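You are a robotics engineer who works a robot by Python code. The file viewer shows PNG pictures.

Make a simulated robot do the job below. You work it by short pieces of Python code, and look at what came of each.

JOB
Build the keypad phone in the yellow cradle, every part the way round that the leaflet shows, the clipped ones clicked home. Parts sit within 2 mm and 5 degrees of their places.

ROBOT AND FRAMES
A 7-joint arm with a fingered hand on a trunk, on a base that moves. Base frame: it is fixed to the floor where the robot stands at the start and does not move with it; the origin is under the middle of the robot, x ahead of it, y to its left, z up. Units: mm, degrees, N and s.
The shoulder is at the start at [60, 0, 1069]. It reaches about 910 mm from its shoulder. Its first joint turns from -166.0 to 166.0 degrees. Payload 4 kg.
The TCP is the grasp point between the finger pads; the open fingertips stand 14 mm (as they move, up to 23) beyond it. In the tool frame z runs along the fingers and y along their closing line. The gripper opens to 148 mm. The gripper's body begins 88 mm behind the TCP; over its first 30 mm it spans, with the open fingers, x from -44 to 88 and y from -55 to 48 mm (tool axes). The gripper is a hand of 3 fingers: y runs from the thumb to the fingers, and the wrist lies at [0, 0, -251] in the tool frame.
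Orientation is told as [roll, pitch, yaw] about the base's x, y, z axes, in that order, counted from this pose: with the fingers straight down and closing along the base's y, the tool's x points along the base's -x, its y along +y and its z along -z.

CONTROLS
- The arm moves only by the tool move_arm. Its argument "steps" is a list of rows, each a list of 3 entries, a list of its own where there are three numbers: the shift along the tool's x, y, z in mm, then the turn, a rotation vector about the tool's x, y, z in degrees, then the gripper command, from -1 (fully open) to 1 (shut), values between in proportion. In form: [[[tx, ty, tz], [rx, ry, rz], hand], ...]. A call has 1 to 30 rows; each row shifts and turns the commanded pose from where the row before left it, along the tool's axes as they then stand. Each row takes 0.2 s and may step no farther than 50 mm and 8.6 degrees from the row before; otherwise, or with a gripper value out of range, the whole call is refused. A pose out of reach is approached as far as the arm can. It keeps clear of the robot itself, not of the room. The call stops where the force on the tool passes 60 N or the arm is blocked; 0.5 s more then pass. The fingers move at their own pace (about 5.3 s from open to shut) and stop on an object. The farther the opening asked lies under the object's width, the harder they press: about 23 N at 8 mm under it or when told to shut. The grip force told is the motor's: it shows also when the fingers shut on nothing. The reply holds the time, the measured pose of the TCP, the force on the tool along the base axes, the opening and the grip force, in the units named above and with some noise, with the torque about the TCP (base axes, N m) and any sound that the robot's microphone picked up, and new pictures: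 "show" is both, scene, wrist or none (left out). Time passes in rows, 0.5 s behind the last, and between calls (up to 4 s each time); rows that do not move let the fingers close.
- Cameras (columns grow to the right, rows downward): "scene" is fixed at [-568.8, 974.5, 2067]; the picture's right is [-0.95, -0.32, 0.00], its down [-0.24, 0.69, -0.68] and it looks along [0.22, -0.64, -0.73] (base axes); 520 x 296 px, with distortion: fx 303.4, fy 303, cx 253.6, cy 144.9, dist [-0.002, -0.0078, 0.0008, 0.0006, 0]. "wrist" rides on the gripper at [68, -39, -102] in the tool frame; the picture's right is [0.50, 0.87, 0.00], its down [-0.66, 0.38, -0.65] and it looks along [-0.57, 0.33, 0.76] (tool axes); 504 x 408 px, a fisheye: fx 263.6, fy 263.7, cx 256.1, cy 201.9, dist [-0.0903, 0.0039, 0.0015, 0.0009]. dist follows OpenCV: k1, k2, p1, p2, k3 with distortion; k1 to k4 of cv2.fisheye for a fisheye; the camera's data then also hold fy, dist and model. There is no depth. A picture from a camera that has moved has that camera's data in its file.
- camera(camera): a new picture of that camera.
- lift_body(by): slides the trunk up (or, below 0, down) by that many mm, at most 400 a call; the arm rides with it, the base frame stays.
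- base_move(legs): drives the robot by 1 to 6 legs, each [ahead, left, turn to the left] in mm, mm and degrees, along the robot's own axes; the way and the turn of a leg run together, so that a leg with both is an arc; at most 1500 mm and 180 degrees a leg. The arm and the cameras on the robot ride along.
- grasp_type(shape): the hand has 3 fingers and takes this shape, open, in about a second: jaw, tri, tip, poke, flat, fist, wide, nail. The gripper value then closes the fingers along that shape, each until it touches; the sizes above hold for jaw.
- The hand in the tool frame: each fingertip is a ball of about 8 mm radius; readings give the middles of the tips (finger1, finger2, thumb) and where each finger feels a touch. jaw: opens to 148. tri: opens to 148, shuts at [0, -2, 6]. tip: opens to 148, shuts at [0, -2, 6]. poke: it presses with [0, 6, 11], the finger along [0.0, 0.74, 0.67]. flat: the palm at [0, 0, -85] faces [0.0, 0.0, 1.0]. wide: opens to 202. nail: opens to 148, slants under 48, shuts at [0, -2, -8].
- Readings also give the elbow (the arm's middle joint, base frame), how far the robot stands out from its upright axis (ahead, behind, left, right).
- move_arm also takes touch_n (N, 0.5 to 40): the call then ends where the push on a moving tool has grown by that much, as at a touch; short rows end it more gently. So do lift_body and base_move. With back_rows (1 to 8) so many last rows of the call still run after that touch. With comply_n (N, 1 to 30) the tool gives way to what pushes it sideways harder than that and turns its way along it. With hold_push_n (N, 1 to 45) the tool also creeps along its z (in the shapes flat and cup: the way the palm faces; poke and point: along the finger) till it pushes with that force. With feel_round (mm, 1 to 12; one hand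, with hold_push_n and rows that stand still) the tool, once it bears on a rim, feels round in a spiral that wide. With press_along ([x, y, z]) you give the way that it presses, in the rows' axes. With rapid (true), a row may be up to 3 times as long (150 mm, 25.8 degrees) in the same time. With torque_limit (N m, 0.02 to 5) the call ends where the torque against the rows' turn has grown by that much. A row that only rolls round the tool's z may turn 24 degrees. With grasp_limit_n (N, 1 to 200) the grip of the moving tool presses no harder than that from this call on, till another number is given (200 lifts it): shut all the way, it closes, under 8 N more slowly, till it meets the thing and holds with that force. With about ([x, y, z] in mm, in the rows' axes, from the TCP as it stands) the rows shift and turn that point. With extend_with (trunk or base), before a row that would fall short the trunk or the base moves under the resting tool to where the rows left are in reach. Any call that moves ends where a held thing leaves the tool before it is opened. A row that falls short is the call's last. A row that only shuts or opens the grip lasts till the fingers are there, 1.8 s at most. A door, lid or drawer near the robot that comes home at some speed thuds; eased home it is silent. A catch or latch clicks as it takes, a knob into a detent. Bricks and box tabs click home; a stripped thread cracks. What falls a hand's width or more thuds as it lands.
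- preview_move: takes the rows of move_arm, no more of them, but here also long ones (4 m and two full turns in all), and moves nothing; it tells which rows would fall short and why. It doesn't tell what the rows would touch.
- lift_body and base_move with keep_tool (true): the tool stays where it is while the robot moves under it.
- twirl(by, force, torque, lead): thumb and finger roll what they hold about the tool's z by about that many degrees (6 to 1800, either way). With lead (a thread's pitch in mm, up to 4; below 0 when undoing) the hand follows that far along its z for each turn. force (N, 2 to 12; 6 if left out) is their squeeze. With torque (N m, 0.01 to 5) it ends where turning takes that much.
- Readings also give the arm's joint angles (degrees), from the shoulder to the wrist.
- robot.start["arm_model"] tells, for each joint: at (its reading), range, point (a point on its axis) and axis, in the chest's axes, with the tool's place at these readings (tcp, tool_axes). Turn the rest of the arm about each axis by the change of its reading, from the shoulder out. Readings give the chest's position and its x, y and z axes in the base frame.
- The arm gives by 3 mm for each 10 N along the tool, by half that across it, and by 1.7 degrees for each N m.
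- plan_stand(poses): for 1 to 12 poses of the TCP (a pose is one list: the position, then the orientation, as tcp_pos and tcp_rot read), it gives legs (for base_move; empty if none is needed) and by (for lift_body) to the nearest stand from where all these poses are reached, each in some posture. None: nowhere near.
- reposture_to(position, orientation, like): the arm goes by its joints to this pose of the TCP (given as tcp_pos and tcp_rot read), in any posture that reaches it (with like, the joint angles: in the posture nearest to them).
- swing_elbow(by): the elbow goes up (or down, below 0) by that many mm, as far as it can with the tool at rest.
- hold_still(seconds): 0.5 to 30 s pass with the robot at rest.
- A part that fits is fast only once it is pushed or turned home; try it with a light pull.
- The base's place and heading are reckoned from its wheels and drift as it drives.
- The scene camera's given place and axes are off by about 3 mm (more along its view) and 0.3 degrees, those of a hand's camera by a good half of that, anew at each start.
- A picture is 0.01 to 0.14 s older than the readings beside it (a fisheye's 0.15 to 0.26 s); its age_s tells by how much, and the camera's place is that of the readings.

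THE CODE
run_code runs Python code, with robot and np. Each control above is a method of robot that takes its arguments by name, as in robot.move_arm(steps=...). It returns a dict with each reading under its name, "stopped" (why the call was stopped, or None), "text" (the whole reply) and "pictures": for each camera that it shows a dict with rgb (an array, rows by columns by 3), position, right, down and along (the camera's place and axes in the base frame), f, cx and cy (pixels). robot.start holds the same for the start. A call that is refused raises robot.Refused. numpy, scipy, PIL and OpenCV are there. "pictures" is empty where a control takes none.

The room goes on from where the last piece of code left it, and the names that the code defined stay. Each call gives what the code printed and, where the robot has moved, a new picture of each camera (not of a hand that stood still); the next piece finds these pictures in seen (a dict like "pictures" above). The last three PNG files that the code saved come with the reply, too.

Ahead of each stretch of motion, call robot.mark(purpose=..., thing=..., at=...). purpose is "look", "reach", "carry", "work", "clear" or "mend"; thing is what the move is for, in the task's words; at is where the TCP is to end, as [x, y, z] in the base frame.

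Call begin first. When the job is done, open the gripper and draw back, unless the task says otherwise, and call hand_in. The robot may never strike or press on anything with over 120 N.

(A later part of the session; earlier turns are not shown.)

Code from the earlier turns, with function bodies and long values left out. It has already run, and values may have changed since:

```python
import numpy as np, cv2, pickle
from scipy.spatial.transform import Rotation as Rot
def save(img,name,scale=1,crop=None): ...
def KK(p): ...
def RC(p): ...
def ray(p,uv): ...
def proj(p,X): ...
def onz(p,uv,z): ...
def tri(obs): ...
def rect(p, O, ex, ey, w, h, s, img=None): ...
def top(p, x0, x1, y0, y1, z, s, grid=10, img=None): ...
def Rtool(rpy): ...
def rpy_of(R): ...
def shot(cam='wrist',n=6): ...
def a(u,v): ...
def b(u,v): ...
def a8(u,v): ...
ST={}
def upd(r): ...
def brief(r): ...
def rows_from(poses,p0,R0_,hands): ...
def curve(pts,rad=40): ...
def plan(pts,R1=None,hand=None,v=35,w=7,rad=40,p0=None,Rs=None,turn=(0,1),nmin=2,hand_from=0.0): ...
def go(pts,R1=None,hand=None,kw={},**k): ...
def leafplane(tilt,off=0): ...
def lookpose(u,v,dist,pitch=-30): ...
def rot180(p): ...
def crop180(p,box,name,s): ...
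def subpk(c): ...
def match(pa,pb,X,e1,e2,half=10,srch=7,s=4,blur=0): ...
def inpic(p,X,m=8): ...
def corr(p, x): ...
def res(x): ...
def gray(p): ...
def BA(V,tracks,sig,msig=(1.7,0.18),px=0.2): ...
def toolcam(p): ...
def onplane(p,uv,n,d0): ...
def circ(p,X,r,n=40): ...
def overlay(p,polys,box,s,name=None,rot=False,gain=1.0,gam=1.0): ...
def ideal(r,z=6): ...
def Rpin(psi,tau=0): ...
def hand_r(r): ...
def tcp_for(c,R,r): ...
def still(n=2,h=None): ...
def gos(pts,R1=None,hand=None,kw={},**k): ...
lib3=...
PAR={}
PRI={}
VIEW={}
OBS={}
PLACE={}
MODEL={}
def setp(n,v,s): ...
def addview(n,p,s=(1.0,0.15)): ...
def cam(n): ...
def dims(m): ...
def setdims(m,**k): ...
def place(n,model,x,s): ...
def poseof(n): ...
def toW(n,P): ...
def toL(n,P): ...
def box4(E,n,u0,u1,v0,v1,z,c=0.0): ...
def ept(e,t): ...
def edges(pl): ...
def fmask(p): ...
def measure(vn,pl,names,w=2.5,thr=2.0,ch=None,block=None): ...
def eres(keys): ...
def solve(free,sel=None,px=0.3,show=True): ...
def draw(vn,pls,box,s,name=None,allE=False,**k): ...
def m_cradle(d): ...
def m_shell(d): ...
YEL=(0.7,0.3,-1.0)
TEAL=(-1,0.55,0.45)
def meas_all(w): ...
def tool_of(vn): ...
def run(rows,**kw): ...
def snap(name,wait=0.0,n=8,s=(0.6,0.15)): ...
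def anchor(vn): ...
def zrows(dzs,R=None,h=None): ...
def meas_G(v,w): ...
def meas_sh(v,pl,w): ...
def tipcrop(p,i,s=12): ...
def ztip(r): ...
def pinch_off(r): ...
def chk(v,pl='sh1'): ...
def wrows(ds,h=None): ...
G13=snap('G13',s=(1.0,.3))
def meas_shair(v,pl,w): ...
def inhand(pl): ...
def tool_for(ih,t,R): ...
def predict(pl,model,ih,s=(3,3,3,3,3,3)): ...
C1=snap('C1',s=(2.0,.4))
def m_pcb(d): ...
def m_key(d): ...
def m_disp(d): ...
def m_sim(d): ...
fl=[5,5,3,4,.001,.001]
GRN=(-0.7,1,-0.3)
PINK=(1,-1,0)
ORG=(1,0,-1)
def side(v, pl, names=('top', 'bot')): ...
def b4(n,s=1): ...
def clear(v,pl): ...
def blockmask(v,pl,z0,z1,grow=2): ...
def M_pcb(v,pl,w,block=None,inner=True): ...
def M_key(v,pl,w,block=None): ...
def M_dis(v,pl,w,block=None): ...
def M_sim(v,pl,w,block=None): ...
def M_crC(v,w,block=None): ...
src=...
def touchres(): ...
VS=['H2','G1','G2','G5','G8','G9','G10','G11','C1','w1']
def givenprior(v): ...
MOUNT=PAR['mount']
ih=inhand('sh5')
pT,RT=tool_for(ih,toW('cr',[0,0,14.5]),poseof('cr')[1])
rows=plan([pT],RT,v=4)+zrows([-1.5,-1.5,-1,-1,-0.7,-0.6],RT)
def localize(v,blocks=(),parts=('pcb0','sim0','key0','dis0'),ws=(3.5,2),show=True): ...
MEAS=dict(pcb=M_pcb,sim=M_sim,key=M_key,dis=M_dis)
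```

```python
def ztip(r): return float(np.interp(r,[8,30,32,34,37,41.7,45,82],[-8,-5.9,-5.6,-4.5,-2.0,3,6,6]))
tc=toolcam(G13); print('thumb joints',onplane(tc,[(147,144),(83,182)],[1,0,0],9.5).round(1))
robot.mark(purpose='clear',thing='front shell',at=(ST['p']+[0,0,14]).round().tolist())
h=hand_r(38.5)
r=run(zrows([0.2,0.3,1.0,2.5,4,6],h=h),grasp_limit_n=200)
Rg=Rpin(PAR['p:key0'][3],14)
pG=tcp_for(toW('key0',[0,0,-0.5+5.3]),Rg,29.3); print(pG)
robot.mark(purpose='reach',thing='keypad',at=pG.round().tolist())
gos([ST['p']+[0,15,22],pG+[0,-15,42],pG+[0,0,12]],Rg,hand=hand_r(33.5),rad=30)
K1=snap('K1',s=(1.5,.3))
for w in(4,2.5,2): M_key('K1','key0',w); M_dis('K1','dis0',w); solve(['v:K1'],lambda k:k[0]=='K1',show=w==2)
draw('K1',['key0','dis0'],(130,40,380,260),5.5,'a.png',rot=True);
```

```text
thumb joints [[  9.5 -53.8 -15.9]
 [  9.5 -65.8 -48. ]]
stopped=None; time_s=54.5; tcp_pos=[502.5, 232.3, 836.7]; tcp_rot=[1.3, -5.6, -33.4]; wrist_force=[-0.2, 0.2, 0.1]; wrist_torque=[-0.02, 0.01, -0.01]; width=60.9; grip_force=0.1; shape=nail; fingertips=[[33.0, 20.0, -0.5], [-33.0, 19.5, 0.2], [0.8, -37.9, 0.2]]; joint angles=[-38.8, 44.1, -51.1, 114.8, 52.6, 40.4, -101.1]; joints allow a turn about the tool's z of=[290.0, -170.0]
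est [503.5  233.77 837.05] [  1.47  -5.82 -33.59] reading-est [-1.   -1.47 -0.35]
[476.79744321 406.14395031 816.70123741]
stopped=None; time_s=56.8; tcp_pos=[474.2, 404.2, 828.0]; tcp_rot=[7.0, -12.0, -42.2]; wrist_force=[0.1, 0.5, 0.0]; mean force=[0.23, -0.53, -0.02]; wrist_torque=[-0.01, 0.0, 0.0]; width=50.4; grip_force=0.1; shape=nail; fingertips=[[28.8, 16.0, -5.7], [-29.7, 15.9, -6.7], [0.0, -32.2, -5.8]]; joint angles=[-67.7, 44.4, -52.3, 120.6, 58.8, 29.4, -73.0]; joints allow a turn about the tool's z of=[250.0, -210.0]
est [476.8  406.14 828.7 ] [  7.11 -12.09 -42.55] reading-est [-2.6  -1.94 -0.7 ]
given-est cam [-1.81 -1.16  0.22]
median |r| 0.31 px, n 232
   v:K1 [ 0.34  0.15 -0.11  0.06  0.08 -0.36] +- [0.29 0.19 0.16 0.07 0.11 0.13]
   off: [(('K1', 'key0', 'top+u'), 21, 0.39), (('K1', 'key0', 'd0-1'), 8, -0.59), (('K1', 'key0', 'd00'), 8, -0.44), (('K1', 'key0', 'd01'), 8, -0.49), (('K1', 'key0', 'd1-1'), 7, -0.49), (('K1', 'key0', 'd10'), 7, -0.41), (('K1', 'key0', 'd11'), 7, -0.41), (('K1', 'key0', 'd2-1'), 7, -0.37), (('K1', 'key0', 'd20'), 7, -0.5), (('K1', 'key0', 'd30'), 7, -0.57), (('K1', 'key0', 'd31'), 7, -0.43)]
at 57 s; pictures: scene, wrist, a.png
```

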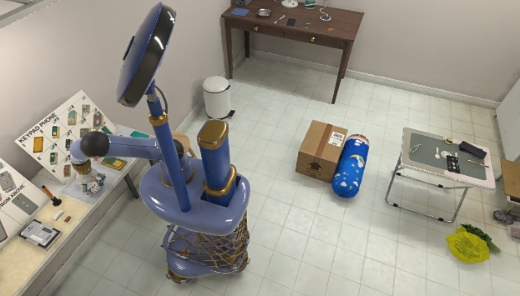

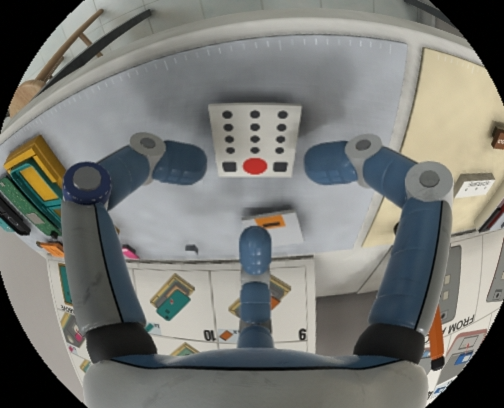

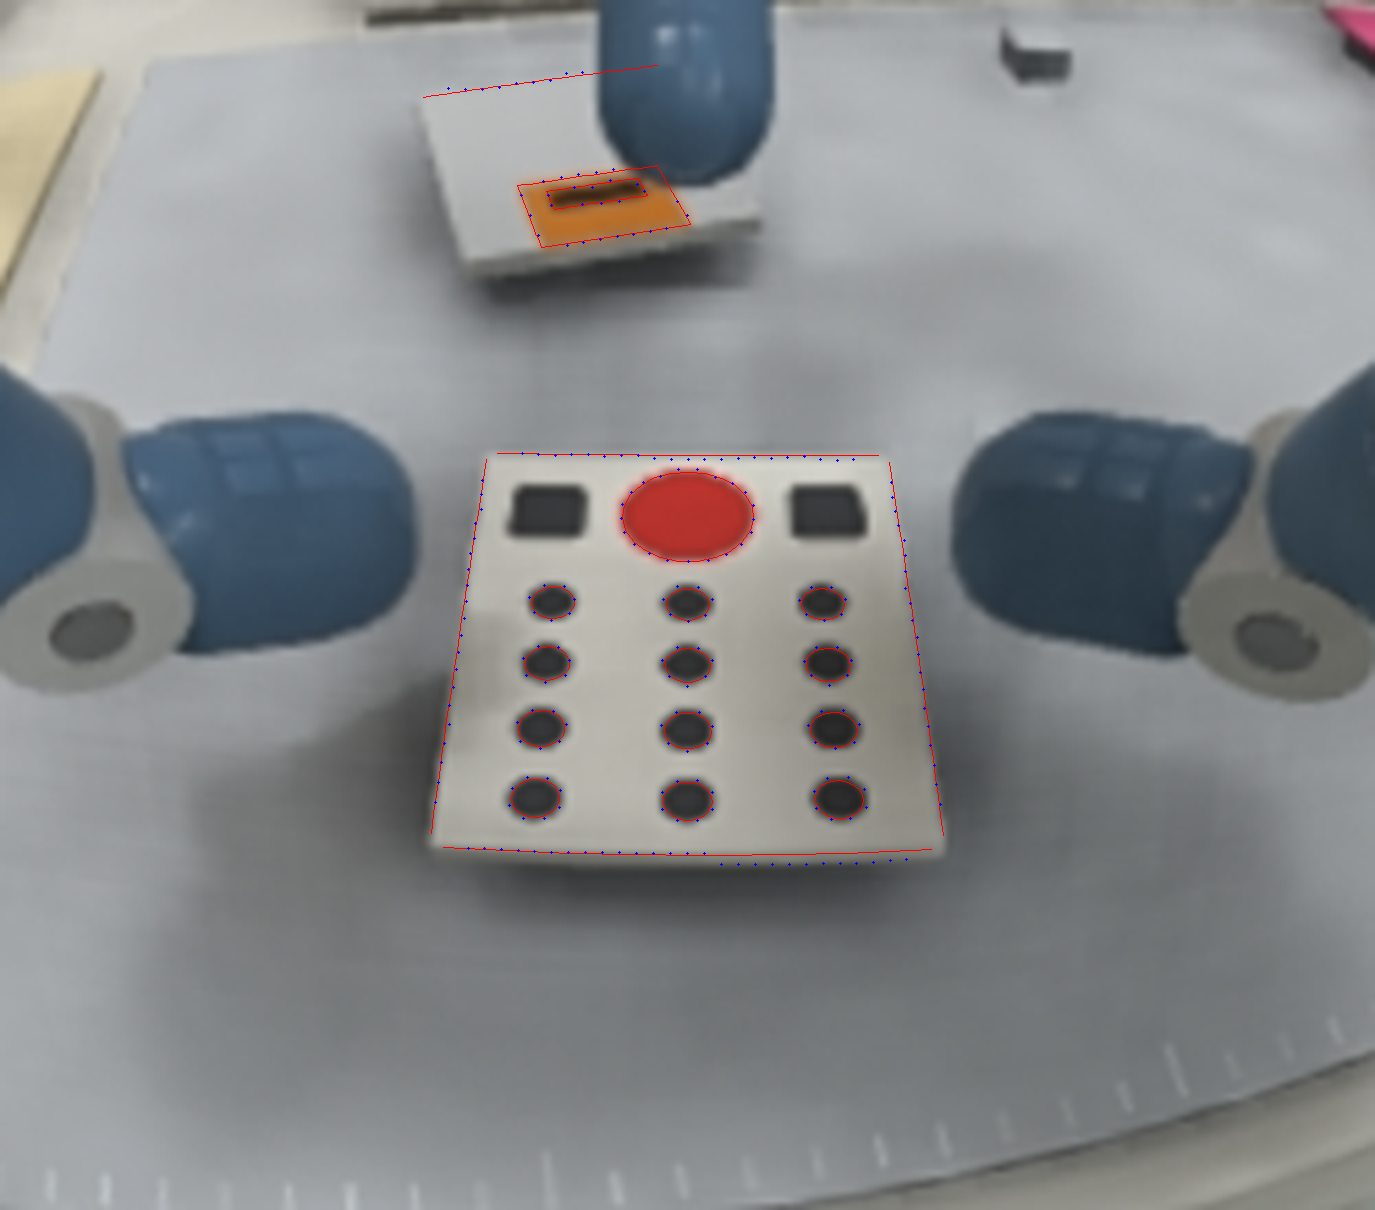

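```python
src=lib3[lib3.index('def eres'):lib3.index('def solve')].replace("; i+=len(T)\n","; i+=len(T)\n            if k[2][0]=='d' and k[2][1].isdigit(): R[k]=R[k]-R[k].mean()\n")
exec(src); open('lib6.py','w').write(src)
def profile(v,pl,P0,P1,wid,n=9,step=0.25):
    P0=np.array(P0,float);P1=np.array(P1,float); L=np.linalg.norm(P1-P0); s=np.arange(0,L+1e-6,step)
    X=P0+(s/L)[:,None,None]*(P1-P0)+np.linspace(-1,1,n)[None,:,None]*np.array(wid,float)
    u=proj(cam(v),toW(pl,X)).astype(np.float32)
    return s,cv2.remap(np.asarray(VIEW[v]['rgb'],np.float32),u[...,0],u[...,1],cv2.INTER_CUBIC).mean(1)
def M_key(v,pl,w,block=None):
    clear(v,pl); measure(v,pl,b4('top'),w,thr=5,block=block); measure(v,pl,[('red',1)],w,thr=8,block=block)
    if w<=2.5: measure(v,pl,[('d%d%d'%(i,j),1) for i in range(4) for j in(-1,0,1)],min(w,1.8),thr=15,block=block)
    for e in side(v,pl):
        if e[0][:3]=='bot': OBS.pop((v,pl,'top'+e[0][3:],0),None)
MEAS['key']=M_key
VS=['H2','G1','G2','G5','G8','G9','G10','G11','C1','C2','K1']; givenprior('K1'); givenprior('C2')
for v in VS: M_key(v,'key0',2)
def globalfit(pls,show=False):
    solve(['mount','zmat']+['v:'+v for v in VS]+['p:'+p for p in pls]+[m+'.*' for m in set(PLACE[p] for p in pls)],lambda k:k[0] in VS and k[1] in pls,extra=touchres,show=show)
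    global MOUNT; MOUNT=PAR['mount']
    print('mount',MOUNT.round(2),'zmat',PAR['zmat'].round(2))
    for m in set(PLACE[p] for p in pls): print(m,{k:round(float(x),2) for k,x in dims(m).items()})
    for p in pls: print(p,PAR['p:'+p].round(2))
PLS=['cr','sh0','sh2','sh5','shC','pcb0','key0','dis0','sim0']
globalfit(PLS)
anchor('K1')
print('tips',toL('key0',ST['p']+K1['tips']@ST['R'].T).round(2).tolist())
A=dims('key')['A']; s,c=profile('K1','key0',[-A,0,2],[-A,0,-5],[0,12,0],25); print([(2-a,int(b)) for a,b in zip(s,c.mean(1))])
A=dims('dis')['A']; s,c=profile('K1','dis0',[-A,0,2],[-A,0,-5],[0,7,0],25); print([(2-a,int(b[0]),int(b[2])) for a,b in zip(s,c)])
```

```text
mount [ 0.42 -0.29  1.45  0.06  0.07 -0.03] zmat [803.76]
dis {'A': 22.72, 'B': 18.79, 't': 2.5, 'o1': -7.31, 'ow': 9.4, 'c0': -14.67, 'c1': -10.0, 'cw': 6.06}
sim {'A': 12.48, 'B': 7.52, 't': 0.64, 'w0': -10.53, 'w1': -7.29, 'ww': 6.6}
sh {'A': 55.92, 'B': 23.94, 'h': 7.42, 't': 1.5, 'f': 1.63, 'k0': -47.8, 'k1': -6.03, 'kw': 17.46, 'w0': 5.9, 'w1': 43.55, 'ww': 15.87}
key {'A': 23.08, 'B': 19.69, 't': 1.0, 'ru': 14.68, 'rr': 6.2, 'd0': -18.24, 'du': 7.19, 'dv': 11.92, 'dr': 1.94}
pcb {'A': 53.76, 'B': 21.75, 't': 1.09, 's0': 3.62, 's1': 24.0, 'sw': 14.28, 'sz': 0.83, 'u0': -51.47, 'u1': -46.35, 'uw': 4.08}
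cr {'A': 62.82, 'B': 31.31, 'a': 56.68, 'b': 24.62, 'g': 28.14, 'h1': 10.04, 'h2': 14.24, 'c': 1.01}
cr [476.96 235.63   0.    -3.69  -0.     0.  ]
sh0 [518.52 314.9    0.   178.69  -0.    -0.  ]
sh2 [516.81 314.    -0.   178.43   0.    -0.  ]
sh5 [479.47 235.06  18.77  -3.65   0.12  -0.09]
shC [476.67 235.32  10.56  -3.73   0.51  -0.51]
pcb0 [478.94 156.38   8.44  -2.24   0.     0.  ]
key0 [461.43 408.64  11.08 -11.56   0.     0.  ]
dis0 [549.48 405.91  10.04   4.98  -0.     0.  ]
sim0 [577.05 249.15   8.18   4.33  -0.     0.  ]
anchor shift [-0.06 -0.41  0.07] [-0.03  0.15  0.36]
tips [[-2.29, 28.43, 15.38], [46.67, -0.78, 28.51], [-1.37, -27.71, 15.74]]
[(np.float64(2.0), 165), (np.float64(1.75), 165), (np.float64(1.5), 165), (np.float64(1.25), 165), (np.float64(1.0), 166), (np.float64(0.75), 165), (np.float64(0.5), 163), (np.float64(0.25), 161), (np.float64(0.0), 156), (np.float64(-0.25), 148), (np.float64(-0.5), 139), (np.float64(-0.75), 130), (np.float64(-1.0), 122), (np.float64(-1.25), 118), (np.float64(-1.5), 115), (np.float64(-1.75), 108), (np.float64(-2.0), 99), (np.float64(-2.25), 89), (np.float64(-2.5), 78), (np.float64(-2.75), 69), (np.float64(-3.0), 63), (np.float64(-3.25), 60), (np.float64(-3.5), 58), (np.float64(-3.75), 57), (np.float64(-4.0), 58), (np.float64(-4.25), 59), (np.float64(-4.5), 60), (np.float64(-4.75), 61), (np.float64(-5.0), 62)]
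[(np.float64(2.0), 183, 41), (np.float64(1.75), 182, 43), (np.float64(1.5), 180, 45), (np.float64(1.25), 178, 49), (np.float64(1.0), 176, 54), (np.float64(0.75), 173, 60), (np.float64(0.5), 169, 67), (np.float64(0.25), 164, 75), (np.float64(0.0), 158, 82), (np.float64(-0.25), 152, 89), (np.float64(-0.5), 145, 95), (np.float64(-0.75), 139, 100), (np.float64(-1.0), 134, 105), (np.float64(-1.25), 129, 109), (np.float64(-1.5), 126, 112), (np.float64(-1.75), 122, 113), (np.float64(-2.0), 118, 113), (np.float64(-2.25), 113, 110), (np.float64(-2.5), 105, 104), (np.float64(-2.75), 96, 95), (np.float64(-3.0), 85, 85), (np.float64(-3.25), 74, 74), (np.float64(-3.5), 63, 64), (np.float64(-3.75), 56, 57), (np.float64(-4.0), 50, 52), (np.float64(-4.25), 47, 49), (np.float64(-4.5), 47, 49), (np.float64(-4.75), 47, 49), (np.float64(-5.0), 48, 50)]
at 57 s; pictures: none, as the robot has not moved
```

```python
PAR['key.t'][:]=1.9; PRI['key.t']=(np.array([1.9]),np.array([.2])); PAR['dis.t'][:]=2.7; PRI['dis.t']=(np.array([2.7]),np.array([.2]))
Rg=Rpin(PAR['p:key0'][3],14)
pG=tcp_for(toW('key0',[0.5,0,4.5]),Rg,29.3); print(pG-ST['p'])
h=hand_r(26.5)
rows=plan([pG],Rg,v=5)+still(1)+still(5,h)
r=run(rows,grasp_limit_n=3.5)
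def tipsin(v,pl):
    p,R=tool_of(v)
    print('tips',toL(pl,p+VIEW[v]['tips']@R.T).round(1).tolist(),'touch',[None if t is None else toL(pl,p+R@np.array(t)).round(1).tolist() for t in ST['r'].get('touch',[])])
K2=snap('K2',s=(0.6,.2))
place('key1','key',PAR['p:key0'],[3,3,3,4,8,4])
for w in(4,2.5,2): M_key('K2','key1',w); M_dis('K2','dis0',w); solve(['v:K2','p:key1'],lambda k:k[0]=='K2',show=w==2)
tipsin('K2','key1')
draw('K2',['key1','dis0'],(130,40,380,260),5.5,'a.png',rot=True);
```

```text
[  0.51850185  -0.32668157 -11.67954447]
stopped=None; time_s=59.3; tcp_pos=[476.0, 404.5, 817.8]; tcp_rot=[7.0, -12.0, -42.2]; wrist_force=[-1.2, 1.0, 0.2]; mean force=[-0.31, 0.14, 0.02]; wrist_torque=[-0.01, 0.0, 0.02]; width=44.3; grip_force=3.6; shape=nail; fingertips=[[25.0, 15.2, -7.4], [-21.8, 11.9, -9.7], [0.1, -30.9, -7.9]]; touch=[[24.1, 9.1, -1.2], None, [4.5, -26.4, -0.5]]; joint angles=[-65.9, 45.2, -50.0, 120.4, 60.5, 27.9, -74.5]; joints allow a turn about the tool's z of=[260.0, -210.0]
est [477.26 405.4  817.09] [  7.11 -12.09 -42.32] reading-est [-1.26 -0.9   0.71]
given-est cam [-1.39 -0.21  0.53]
median |r| 0.12 px, n 174
   v:K2 [-0.05  0.71  0.09 -0.11 -0.07  0.01] +- [0.43 0.4  0.57 0.12 0.14 0.19]
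   p:key1 [461.74 408.07  11.6  -14.48  -0.72   0.29] +- [0.52 0.21 0.35 0.18 0.18 0.25]
   off: [(('K2', 'dis0', 'or-u'), 2, 0.41)]
tips [[-0.3, 26.0, 6.1], [38.3, 1.7, 17.4], [0.8, -26.4, 6.5]] touch [[-0.8, 20.2, -0.5], None, [0.7, -20.3, -1.1]]
at 59 s; pictures: scene, wrist, a.png
```

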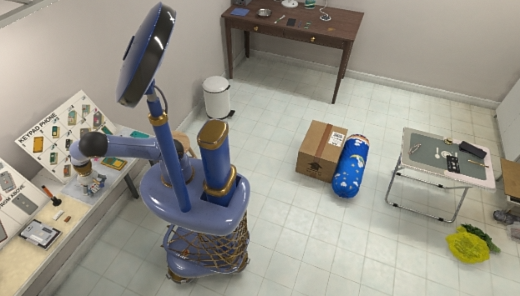

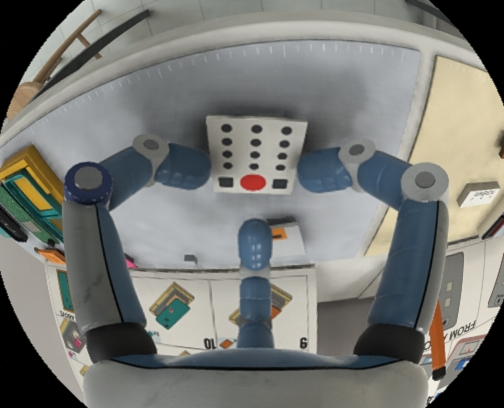

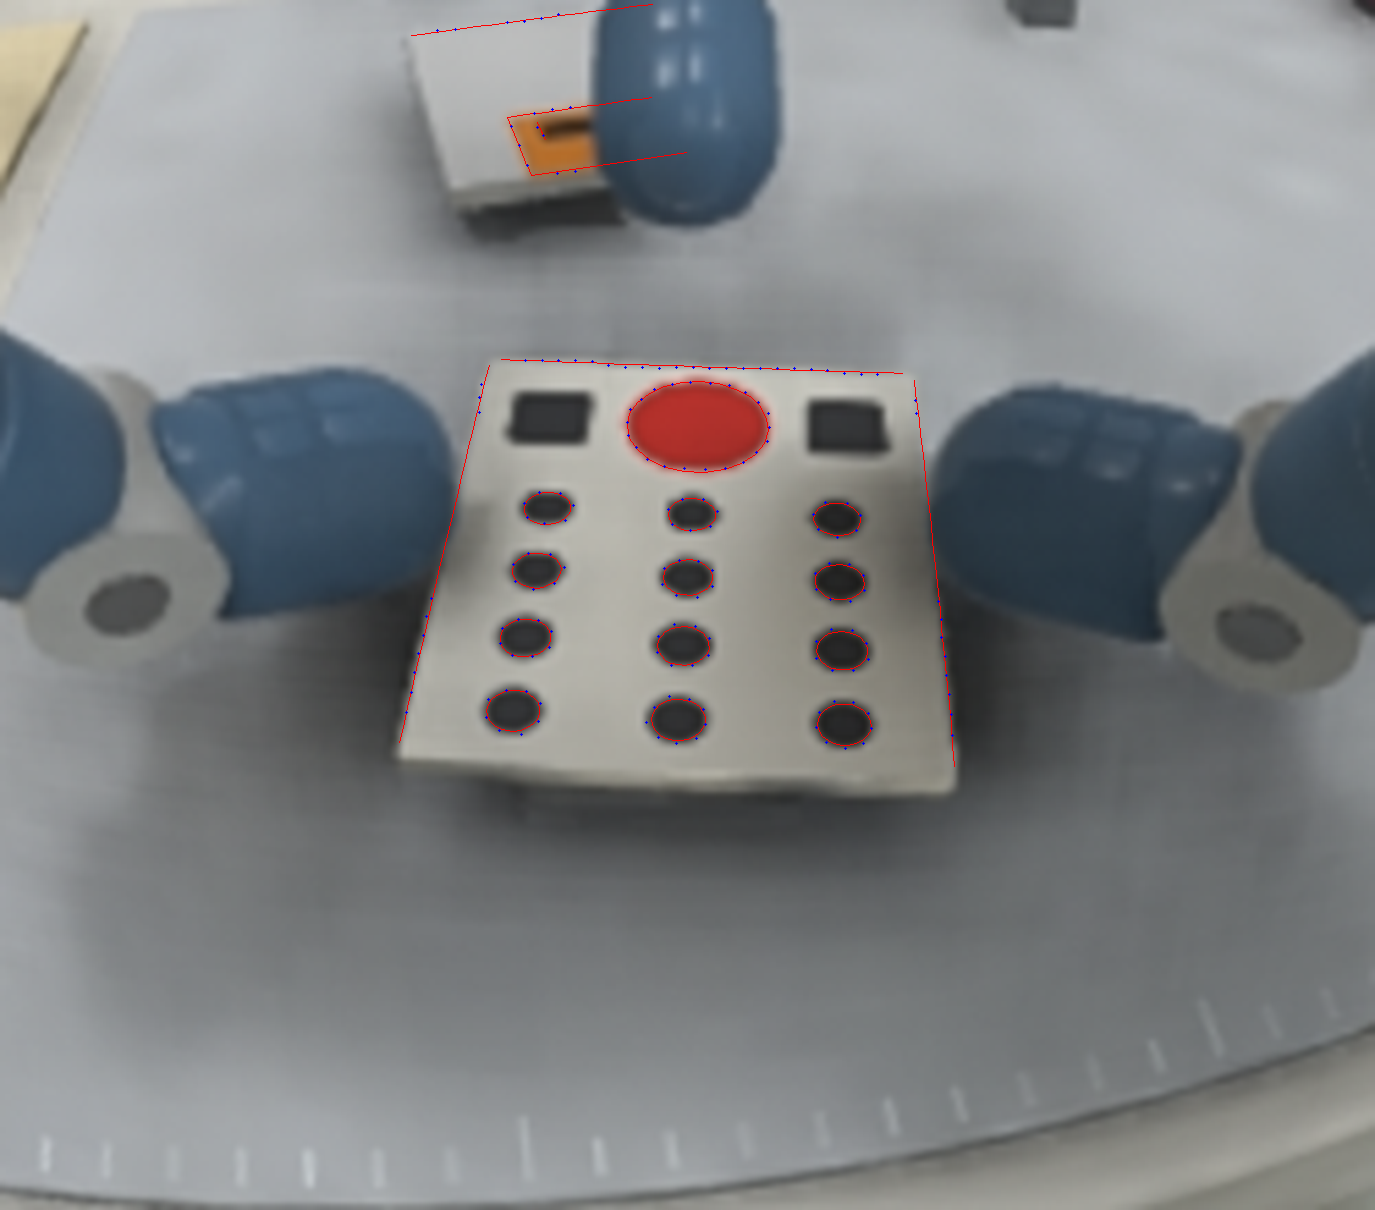

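```python
def ztip(r): return float(np.interp(r,[8,25,30,32,34,37,41.7,45,82],[-8,-9.5,-7.5,-6.0,-4.6,-2.0,3,6,6]))
anchor('K2'); ih=inhand('key1')
place('shS','sh',np.r_[PAR['p:shC'][:2],10.05,PAR['p:shC'][3],0,0],[1,1,.15,1,.001,.001])
pT,RT=tool_for(ih,toW('shS',[-26.9,0,13.5]),poseof('shS')[1])
robot.mark(purpose='carry',thing='keypad',at=(pT-[0,0,4]).round().tolist())
p1=ST['p']+[0,0,9]
rows=zrows([3,6])+plan([p1+[0,-10,22],pT+[0,15,16],pT],RT,p0=p1,v=28,rad=25); rows+=still(3)
r=run(rows)
K3=snap('K3',s=(1.5,.3))
predict('key2','key',ih)
draw('K3',['key2','shS','cr'],(130,20,380,260),5.2,'a.png',rot=True,allE=True);
```

```text
anchor shift [ 0.58 -0.32  0.72] [-0.05 -0.1  -0.06]
stopped=None; time_s=62.5; tcp_pos=[463.4, 236.8, 826.3]; tcp_rot=[6.8, -11.7, -31.6]; wrist_force=[0.3, -0.8, 0.2]; mean force=[0.09, -0.26, 0.1]; wrist_torque=[-0.01, 0.0, 0.04]; width=44.6; grip_force=3.6; shape=nail; fingertips=[[25.0, 15.2, -7.4], [-21.8, 11.9, -9.7], [0.1, -30.9, -7.9]]; touch=[[23.8, 8.9, -0.6], None, [5.5, -25.2, -0.7]]; joint angles=[-33.8, 33.8, -41.4, 130.1, 68.9, 23.0, -123.6]; joints allow a turn about the tool's z of=[300.0, -180.0]
est [466.23 237.15 829.55] [  6.53 -11.7  -31.51] reading-est [-2.83 -0.35 -3.25]
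given-est cam [-1.41 -1.57 -2.62]
at 62 s; pictures: scene, wrist, a.png
```

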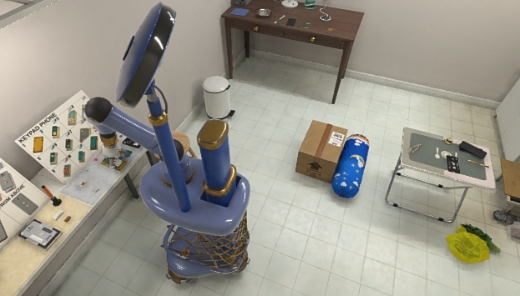

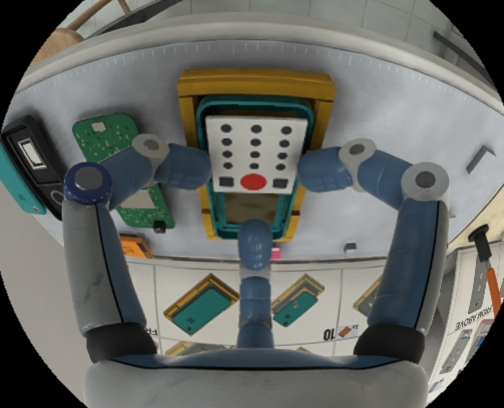

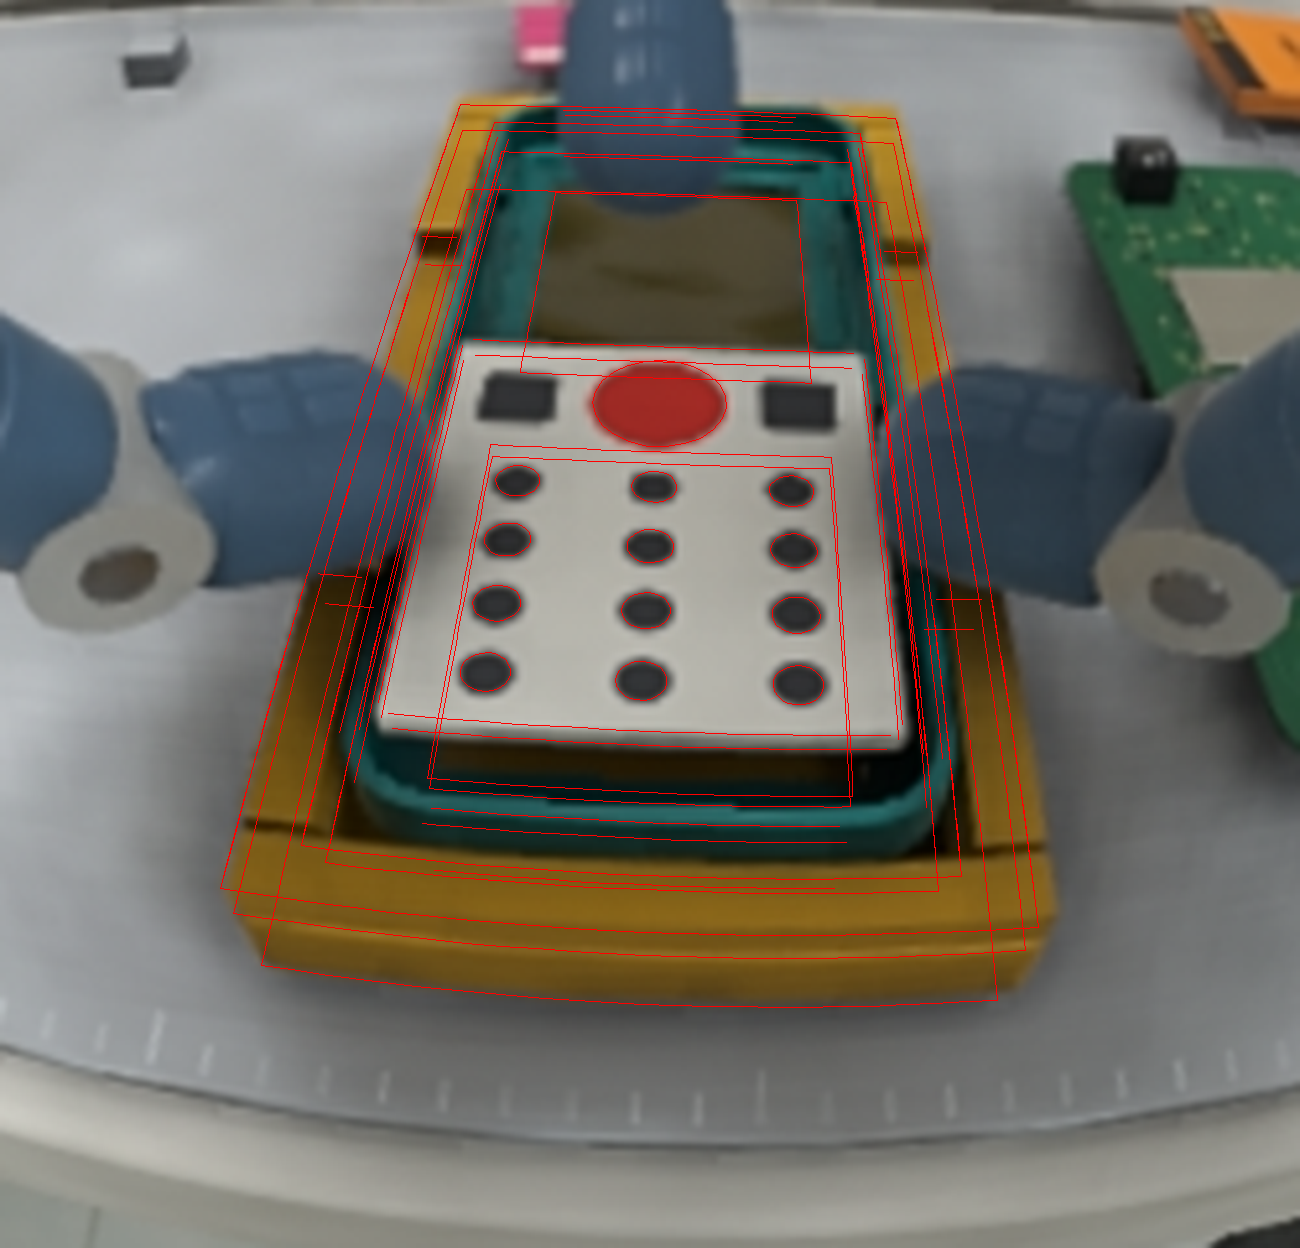

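```python
def M_crC(v,w,block=None):
    clear(v,'cr')
    measure(v,'cr',[('woFR',1),('woNR',1),('midR',1),('woFL',-1),('woNL',-1),('midL',-1),('top+u',-1)],w,ch=YEL,thr=5,block=block)
    if w<=3.5:
        measure(v,'cr',[('etNL',-1),('etNR',-1),('etFL',1),('etFR',1),('ebFL',-1),('ebFR',-1)],min(w,2.5),block=block,thr=5)
    if toL('cr',cam(v)['position'])[0]<-75: measure(v,'cr',[('top-u',1)],w,thr=2,block=block)
def M_shS(v,w,block=None,pl='shS',win=True):
    clear(v,pl)
    measure(v,pl,[('rim+v',-1),('rim+u',-1),('rim-v',1)]+([('wt+u',1),('wt-u',-1),('wt+v',1),('wt-v',-1)] if win else []),w,ch=TEAL,block=block,thr=4)
    measure(v,pl,[('rim-u',1),('rin-u',-1)],min(w,1.8),block=block,thr=3)
def blocks(v,bs):
    blk=np.zeros((408,504),np.uint8)
    for b in bs: blk|=blockmask(v,*b)
    return blk
def localize(v,held=None,under=(('shS',4,7.4,1),),parts=('pcb0','sim0'),ws=(5,3,2),show=True):
    b0=blocks(v,[held] if held else [])
    givenprior(v); PAR['v:'+v]=PRI['v:'+v][0].copy(); PRI['v:'+v][1][:]=[1.5]*3+[.25]*3
    for w in ws:
        blk=b0|blocks(v,under)
        for pl in parts: MEAS[PLACE[pl]](v,pl,w,blk)
        M_crC(v,w,blk)
        solve(['v:'+v],lambda k:k[0]==v and k[1] in tuple(parts)+('cr',),show=show and w==ws[-1],px=0.3 if w<4 else 1.0)
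    anchor(v); return b0
b0=localize('K3',('key2',-2,0,2))
predict('key2','key',ih)
for w in(2.5,2): M_key('K3','key2',w); M_shS('K3',w,b0); solve(['p:key2','p:shS','sh.t'],lambda k:k[0]=='K3',show=w==2)
def rel(a,b): 
    t,R=poseof(a); print(a,'in',b,toL(b,t).round(2),'yaw,pitch,roll',Rot.from_matrix(poseof(b)[1].T@R).as_euler('ZYX',degrees=True).round(2))
rel('key2','shS'); rel('shS','cr'); tipsin('K3','shS')
draw('K3',['key2','shS','cr','pcb0'],(60,40,380,260),4.5,'a.png',rot=True);
```

```text
median |r| 0.31 px, n 162
   v:K3 [ 0.7  -1.54  1.01 -0.19 -0.14  0.69] +- [0.14 0.14 0.08 0.06 0.05 0.04]
   off: [(('K3', 'pcb0', 'top+u'), 6, 0.48), (('K3', 'pcb0', 'bot-u'), 13, -0.46), (('K3', 'pcb0', 'usb+u'), 3, -0.64), (('K3', 'cr', 'top-u'), 49, 0.63)]
anchor shift [ 0.18  0.46 -1.51] [ 0.47 -0.2  -0.52]
median |r| 0.34 px, n 431
   sh.t [1.5] +- [0.17]
   p:shS [476.67 235.32  10.05  -3.73   0.    -0.  ] +- [0.14 0.06 0.11 0.12 0.   0.  ]
   p:key2 [450.02 237.7   21.98  -4.25  -0.17   0.48] +- [0.11 0.02 0.11 0.11 0.15 0.2 ]
   off: [(('K3', 'pcb0', 'top+u'), 6, 0.48), (('K3', 'pcb0', 'bot-u'), 13, -0.46), (('K3', 'pcb0', 'usb+u'), 3, -0.64), (('K3', 'cr', 'top-u'), 49, 0.63), (('K3', 'key2', 'top+u'), 22, 0.55), (('K3', 'key2', 'top-v'), 10, 0.44), (('K3', 'shS', 'rim+v'), 26, -0.65), (('K3', 'shS', 'rim-v'), 24, 0.38), (('K3', 'shS', 'wt+u'), 3, -0.37), (('K3', 'shS', 'rim-u'), 25, -1.07), (('K3', 'shS', 'rin-u'), 17, -1.17)]
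key2 in shS [-26.75   0.63  11.93] yaw,pitch,roll [-0.52 -0.17  0.48]
shS in cr [-0.27 -0.32 10.05] yaw,pitch,roll [-0.04  0.   -0.  ]
tips [[-26.8, 26.6, 18.2], [11.5, 1.9, 29.5], [-26.2, -25.8, 18.2]] touch [[-27.0, 20.6, 11.1], None, [-26.6, -18.1, 10.8]]
at 62 s; pictures: a.png
```

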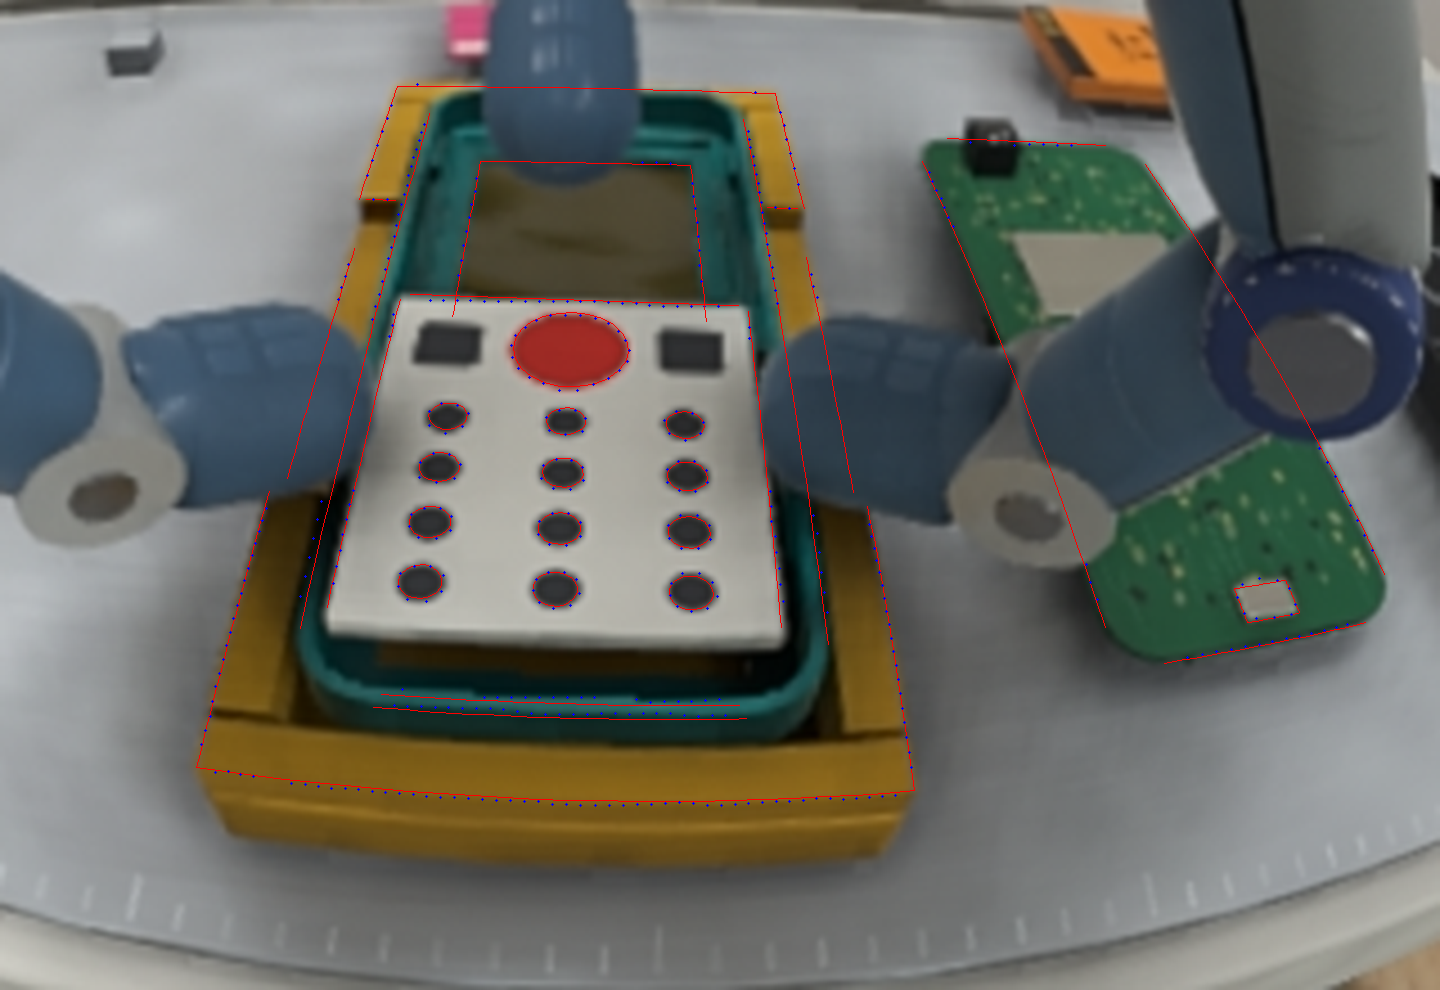

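```python
src=open('lib5.py').read().replace("s=least_squares(f,(np.concatenate([PAR[n] for n in names])-mu)/sg,jac=jac,max_nfev=25,ftol=1e-5); f(s.x)",
 "y0=(np.concatenate([PAR[n] for n in names])-mu)/sg; s=least_squares(lambda z:f(y0+z),0*y0,jac=lambda z:jac(y0+z),max_nfev=40,ftol=1e-6); f(y0+s.x)")
exec(src); open('lib5.py','w').write(src)
for w in(2.5,2): M_key('K3','key2',w); M_shS('K3',w,b0); solve(['p:key2','p:shS','sh.t'],lambda k:k[0]=='K3',show=w==2)
rel('key2','shS'); rel('shS','cr')
VS+=['K3']; PLS+=['shS','key2']; globalfit(PLS)
rel('key2','shS'); rel('shS','cr'); tipsin('K3','shS')
solve(['v:K3'],lambda k:k[0]=='K3')
```

```text
median |r| 0.19 px, n 437
   sh.t [1.64] +- [0.08]
   p:shS [476.98 235.41  10.35  -3.78   0.     0.  ] +- [0.09 0.05 0.1  0.11 0.   0.  ]
   p:key2 [449.66 237.74  22.17  -3.72   0.47   0.33] +- [0.1  0.02 0.1  0.1  0.12 0.17]
   off: [(('K3', 'pcb0', 'top+u'), 6, 0.48), (('K3', 'pcb0', 'bot-u'), 13, -0.46), (('K3', 'pcb0', 'usb+u'), 3, -0.64), (('K3', 'cr', 'top-u'), 49, 0.63), (('K3', 'shS', 'rim+v'), 25, -0.44), (('K3', 'shS', 'rim-v'), 25, 0.41)]
key2 in shS [-27.41   0.52  11.82] yaw,pitch,roll [0.06 0.47 0.33]
shS in cr [ 0.03 -0.21 10.35] yaw,pitch,roll [-0.09  0.   -0.  ]
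mount [ 0.43 -0.2   1.54  0.04  0.07 -0.08] zmat [803.93]
dis {'A': 22.71, 'B': 18.79, 't': 2.7, 'o1': -7.3, 'ow': 9.41, 'c0': -14.66, 'c1': -10.0, 'cw': 6.06}
sim {'A': 12.48, 'B': 7.52, 't': 0.59, 'w0': -10.51, 'w1': -7.26, 'ww': 6.6}
sh {'A': 55.81, 'B': 23.9, 'h': 7.62, 't': 1.63, 'f': 1.63, 'k0': -47.68, 'k1': -5.92, 'kw': 17.45, 'w0': 6.0, 'w1': 43.66, 'ww': 15.86}
key {'A': 23.09, 'B': 19.7, 't': 1.9, 'ru': 14.72, 'rr': 6.23, 'd0': -18.24, 'du': 7.19, 'dv': 11.89, 'dr': 1.94}
pcb {'A': 53.59, 'B': 21.71, 't': 1.0, 's0': 3.59, 's1': 24.0, 'sw': 14.13, 'sz': 0.95, 'u0': -51.36, 'u1': -46.2, 'uw': 4.06}
cr {'A': 62.89, 'B': 31.25, 'a': 56.51, 'b': 24.55, 'g': 27.91, 'h1': 10.05, 'h2': 14.2, 'c': 1.01}
cr [476.9  235.76   0.    -3.61  -0.     0.  ]
sh0 [518.53 315.     0.   178.75  -0.    -0.  ]
sh2 [516.82 314.09  -0.   178.49   0.    -0.  ]
sh5 [479.6  235.18  18.58  -3.54   0.13  -0.04]
shC [476.82 235.44  10.36  -3.62   0.52  -0.48]
pcb0 [479.2  156.64   8.32  -2.21   0.    -0.  ]
key0 [461.25 408.63  11.18 -11.52   0.     0.  ]
dis0 [549.3  405.96  10.14   5.03  -0.     0.  ]
sim0 [576.99 249.41   8.2    4.39  -0.     0.  ]
shS [476.82 235.58  10.23  -3.65   0.     0.  ]
key2 [449.84 237.86  21.86  -3.61   0.48   0.22]
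key2 in shS [-27.07   0.56  11.62] yaw,pitch,roll [0.04 0.48 0.22]
shS in cr [-0.07 -0.19 10.23] yaw,pitch,roll [-0.04  0.   -0.  ]
tips [[-26.9, 26.5, 17.6], [11.4, 1.8, 28.9], [-26.3, -25.9, 17.6]] touch [[-27.1, 20.5, 10.5], None, [-26.7, -18.2, 10.2]]
median |r| 0.14 px, n 437
   v:K3 [ 0.8  -1.73  1.19 -0.21 -0.11  0.59] +- [0.07 0.09 0.06 0.04 0.03 0.03]
   off: [(('K3', 'pcb0', 'usb+u'), 3, -0.38)]
at 62 s; pictures: none, as the robot has not moved
```

```python
anchor('K3'); ih=inhand('key2')
pT,RT=tool_for(ih,toW('shS',[-26.8,0,10.3]),poseof('key2')[1]); print(pT-ST['p'])
r=run(plan([pT],RT,v=1.5)+still(2))
K4=snap('K4',s=(1.5,.3))
def track(v,pl,model,ih,zr,parts=('pcb0','sim0'),win=True,show=False):
    predict(pl,model,ih)
    b0=blocks(v,[(pl,zr[0],zr[1],2)])
    for w in (4,2.5,2):
        blk=b0|blocks(v,[('shS',4,7.6,1)])
        for q in parts: MEAS[PLACE[q]](v,q,w,blk)
        M_crC(v,w,blk); M_shS(v,w,b0,win=win)
        solve(['v:'+v],lambda k:k[0]==v and k[1]!=pl,show=show and w==2,px=0.3 if w<4 else 1.0)
    anchor(v); predict(pl,model,ih)
    for w in(3.5,2.5,2): MEAS[model](v,pl,w); solve(['p:'+pl],lambda k:k[:2]==(v,pl),show=show and w==2)
    rel(pl,'shS'); tipsin(v,'shS')
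track('K4','key3','key',ih,(-2,0),show=True)
```

```text
anchor shift [ 0.07  0.17 -0.23] [-0.06 -0.02  0.09]
[ 0.2374384  -0.57557569 -1.32439628]
stopped=None; time_s=63.3; tcp_pos=[464.8, 234.4, 825.1]; tcp_rot=[6.8, -11.6, -31.5]; wrist_force=[-0.5, 0.7, 0.6]; mean force=[-0.2, 0.48, 0.65]; wrist_torque=[0.01, -0.01, -0.03]; width=44.6; grip_force=3.8; shape=nail; fingertips=[[25.0, 15.2, -7.4], [-21.8, 11.9, -9.7], [0.1, -30.9, -7.9]]; touch=[[24.8, 8.2, -0.8], None, [5.5, -26.7, -0.7]]; joint angles=[-33.6, 33.9, -41.3, 130.0, 68.9, 23.1, -123.8]; joints allow a turn about the tool's z of=[300.0, -180.0]
est [466.72 237.2  826.48] [  7.01 -11.67 -32.03] reading-est [-1.92 -2.8  -1.38]
given-est cam [-2.1  -2.49  1.22]
median |r| 0.18 px, n 281
   v:K4 [-0.75  0.93 -0.57  0.02  0.41 -0.28] +- [0.13 0.11 0.07 0.05 0.05 0.04]
   off: [(('K4', 'shS', 'rim-v'), 25, 0.42)]
anchor shift [0.05 0.12 1.06] [0.01 0.02 0.5 ]
median |r| 0.11 px, n 159
   p:key3 [450.14 237.26  21.58  -3.1    0.46   0.28] +- [0.1  0.02 0.1  0.1  0.12 0.17]
   off: []
key3 in shS [-26.73  -0.02  11.35] yaw,pitch,roll [0.55 0.46 0.28]
tips [[-26.8, 26.0, 17.3], [11.7, 1.6, 28.6], [-25.7, -26.4, 17.4]] touch [[-28.2, 19.7, 10.1], None, [-26.9, -20.1, 9.8]]
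at 63 s; pictures: scene, wrist
```

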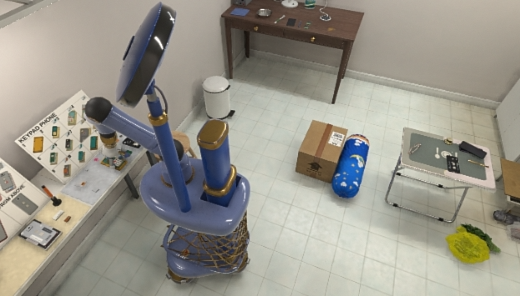

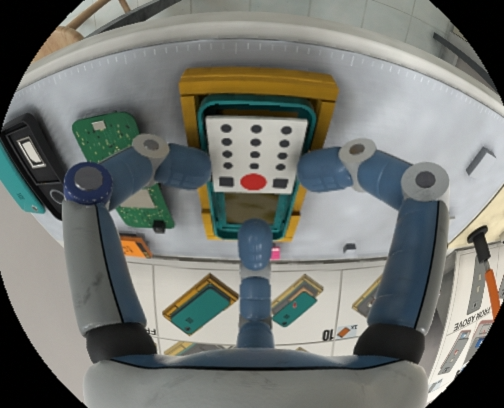

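```python
robot.mark(purpose='clear',thing='keypad',at=(ST['p']+[0,0,10]).round().tolist())
h=hand_r(32.3)
r=run(zrows([0.01,0.01,0.01,1.5,4,5],h=h)+still(2,h))
K5=snap('K5',s=(1.5,.3))
def seated(v,pl,model,loc,zr,parts=('pcb0','sim0'),win=True,show=False,ws=(4,2.5,2)):
    place(pl,model,np.r_[toW('shS',loc)-[0,0,PAR['zmat'][0]],PAR['p:shS'][3],0,0],[3,3,3,4,6,6])
    b0=blocks(v,[(pl,zr[0],zr[1],0)])
    for w in (4,2.5,2):
        blk=blocks(v,[('shS',4,7.6,1)])
        for q in parts: MEAS[PLACE[q]](v,q,w,blk)
        M_crC(v,w,blk); M_shS(v,w,b0,win=win)
        solve(['v:'+v],lambda k:k[0]==v and k[1]!=pl,show=show and w==2,px=0.3 if w<4 else 1.0)
    anchor(v)
    for w in ws: MEAS[model](v,pl,w); solve(['p:'+pl],lambda k:k[:2]==(v,pl),show=show and w==2)
    rel(pl,'shS')
seated('K5','keyS','key',[-26.8,0,3.6],(-2,0),show=True)
draw('K5',['keyS','shS'],(160,60,350,250),6.5,'a.png',rot=True,gain=1.2);
```

```text
stopped=None; time_s=65.5; tcp_pos=[463.9, 236.6, 837.8]; tcp_rot=[6.9, -11.6, -31.5]; wrist_force=[-0.6, -0.4, -0.4]; mean force=[0.09, 0.18, -0.17]; wrist_torque=[-0.04, 0.01, -0.01]; width=48.6; grip_force=0.0; shape=nail; fingertips=[[27.7, 16.9, -7.7], [-28.2, 16.4, -7.8], [-0.7, -32.4, -8.0]]; joint angles=[-35.7, 32.7, -43.6, 130.1, 65.6, 24.1, -120.6]; joints allow a turn about the tool's z of=[300.0, -170.0]
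est [466.77 237.32 838.07] [  7.   -11.66 -31.54] reading-est [-2.87 -0.72 -0.27]
given-est cam [-1.86 -0.33 -1.1 ]
median |r| 0.14 px, n 295
   v:K5 [ 0.6  -0.82 -0.22 -0.03  0.01  0.03] +- [0.14 0.13 0.07 0.05 0.05 0.04]
   off: [(('K5', 'cr', 'etFL'), 2, 0.41), (('K5', 'cr', 'etFR'), 2, -0.5), (('K5', 'shS', 'rim-v'), 27, 0.39)]
anchor shift [-0.61  0.64 -0.49] [ 0.03 -0.03 -0.01]
median |r| 0.10 px, n 168
   p:keyS [449.32 237.1   14.67  -3.7   -0.17  -0.29] +- [0.12 0.02 0.14 0.1  0.16 0.22]
   off: []
keyS in shS [-27.54  -0.23   4.44] yaw,pitch,roll [-0.05 -0.17 -0.29]
at 66 s; pictures: scene, wrist, a.png
```

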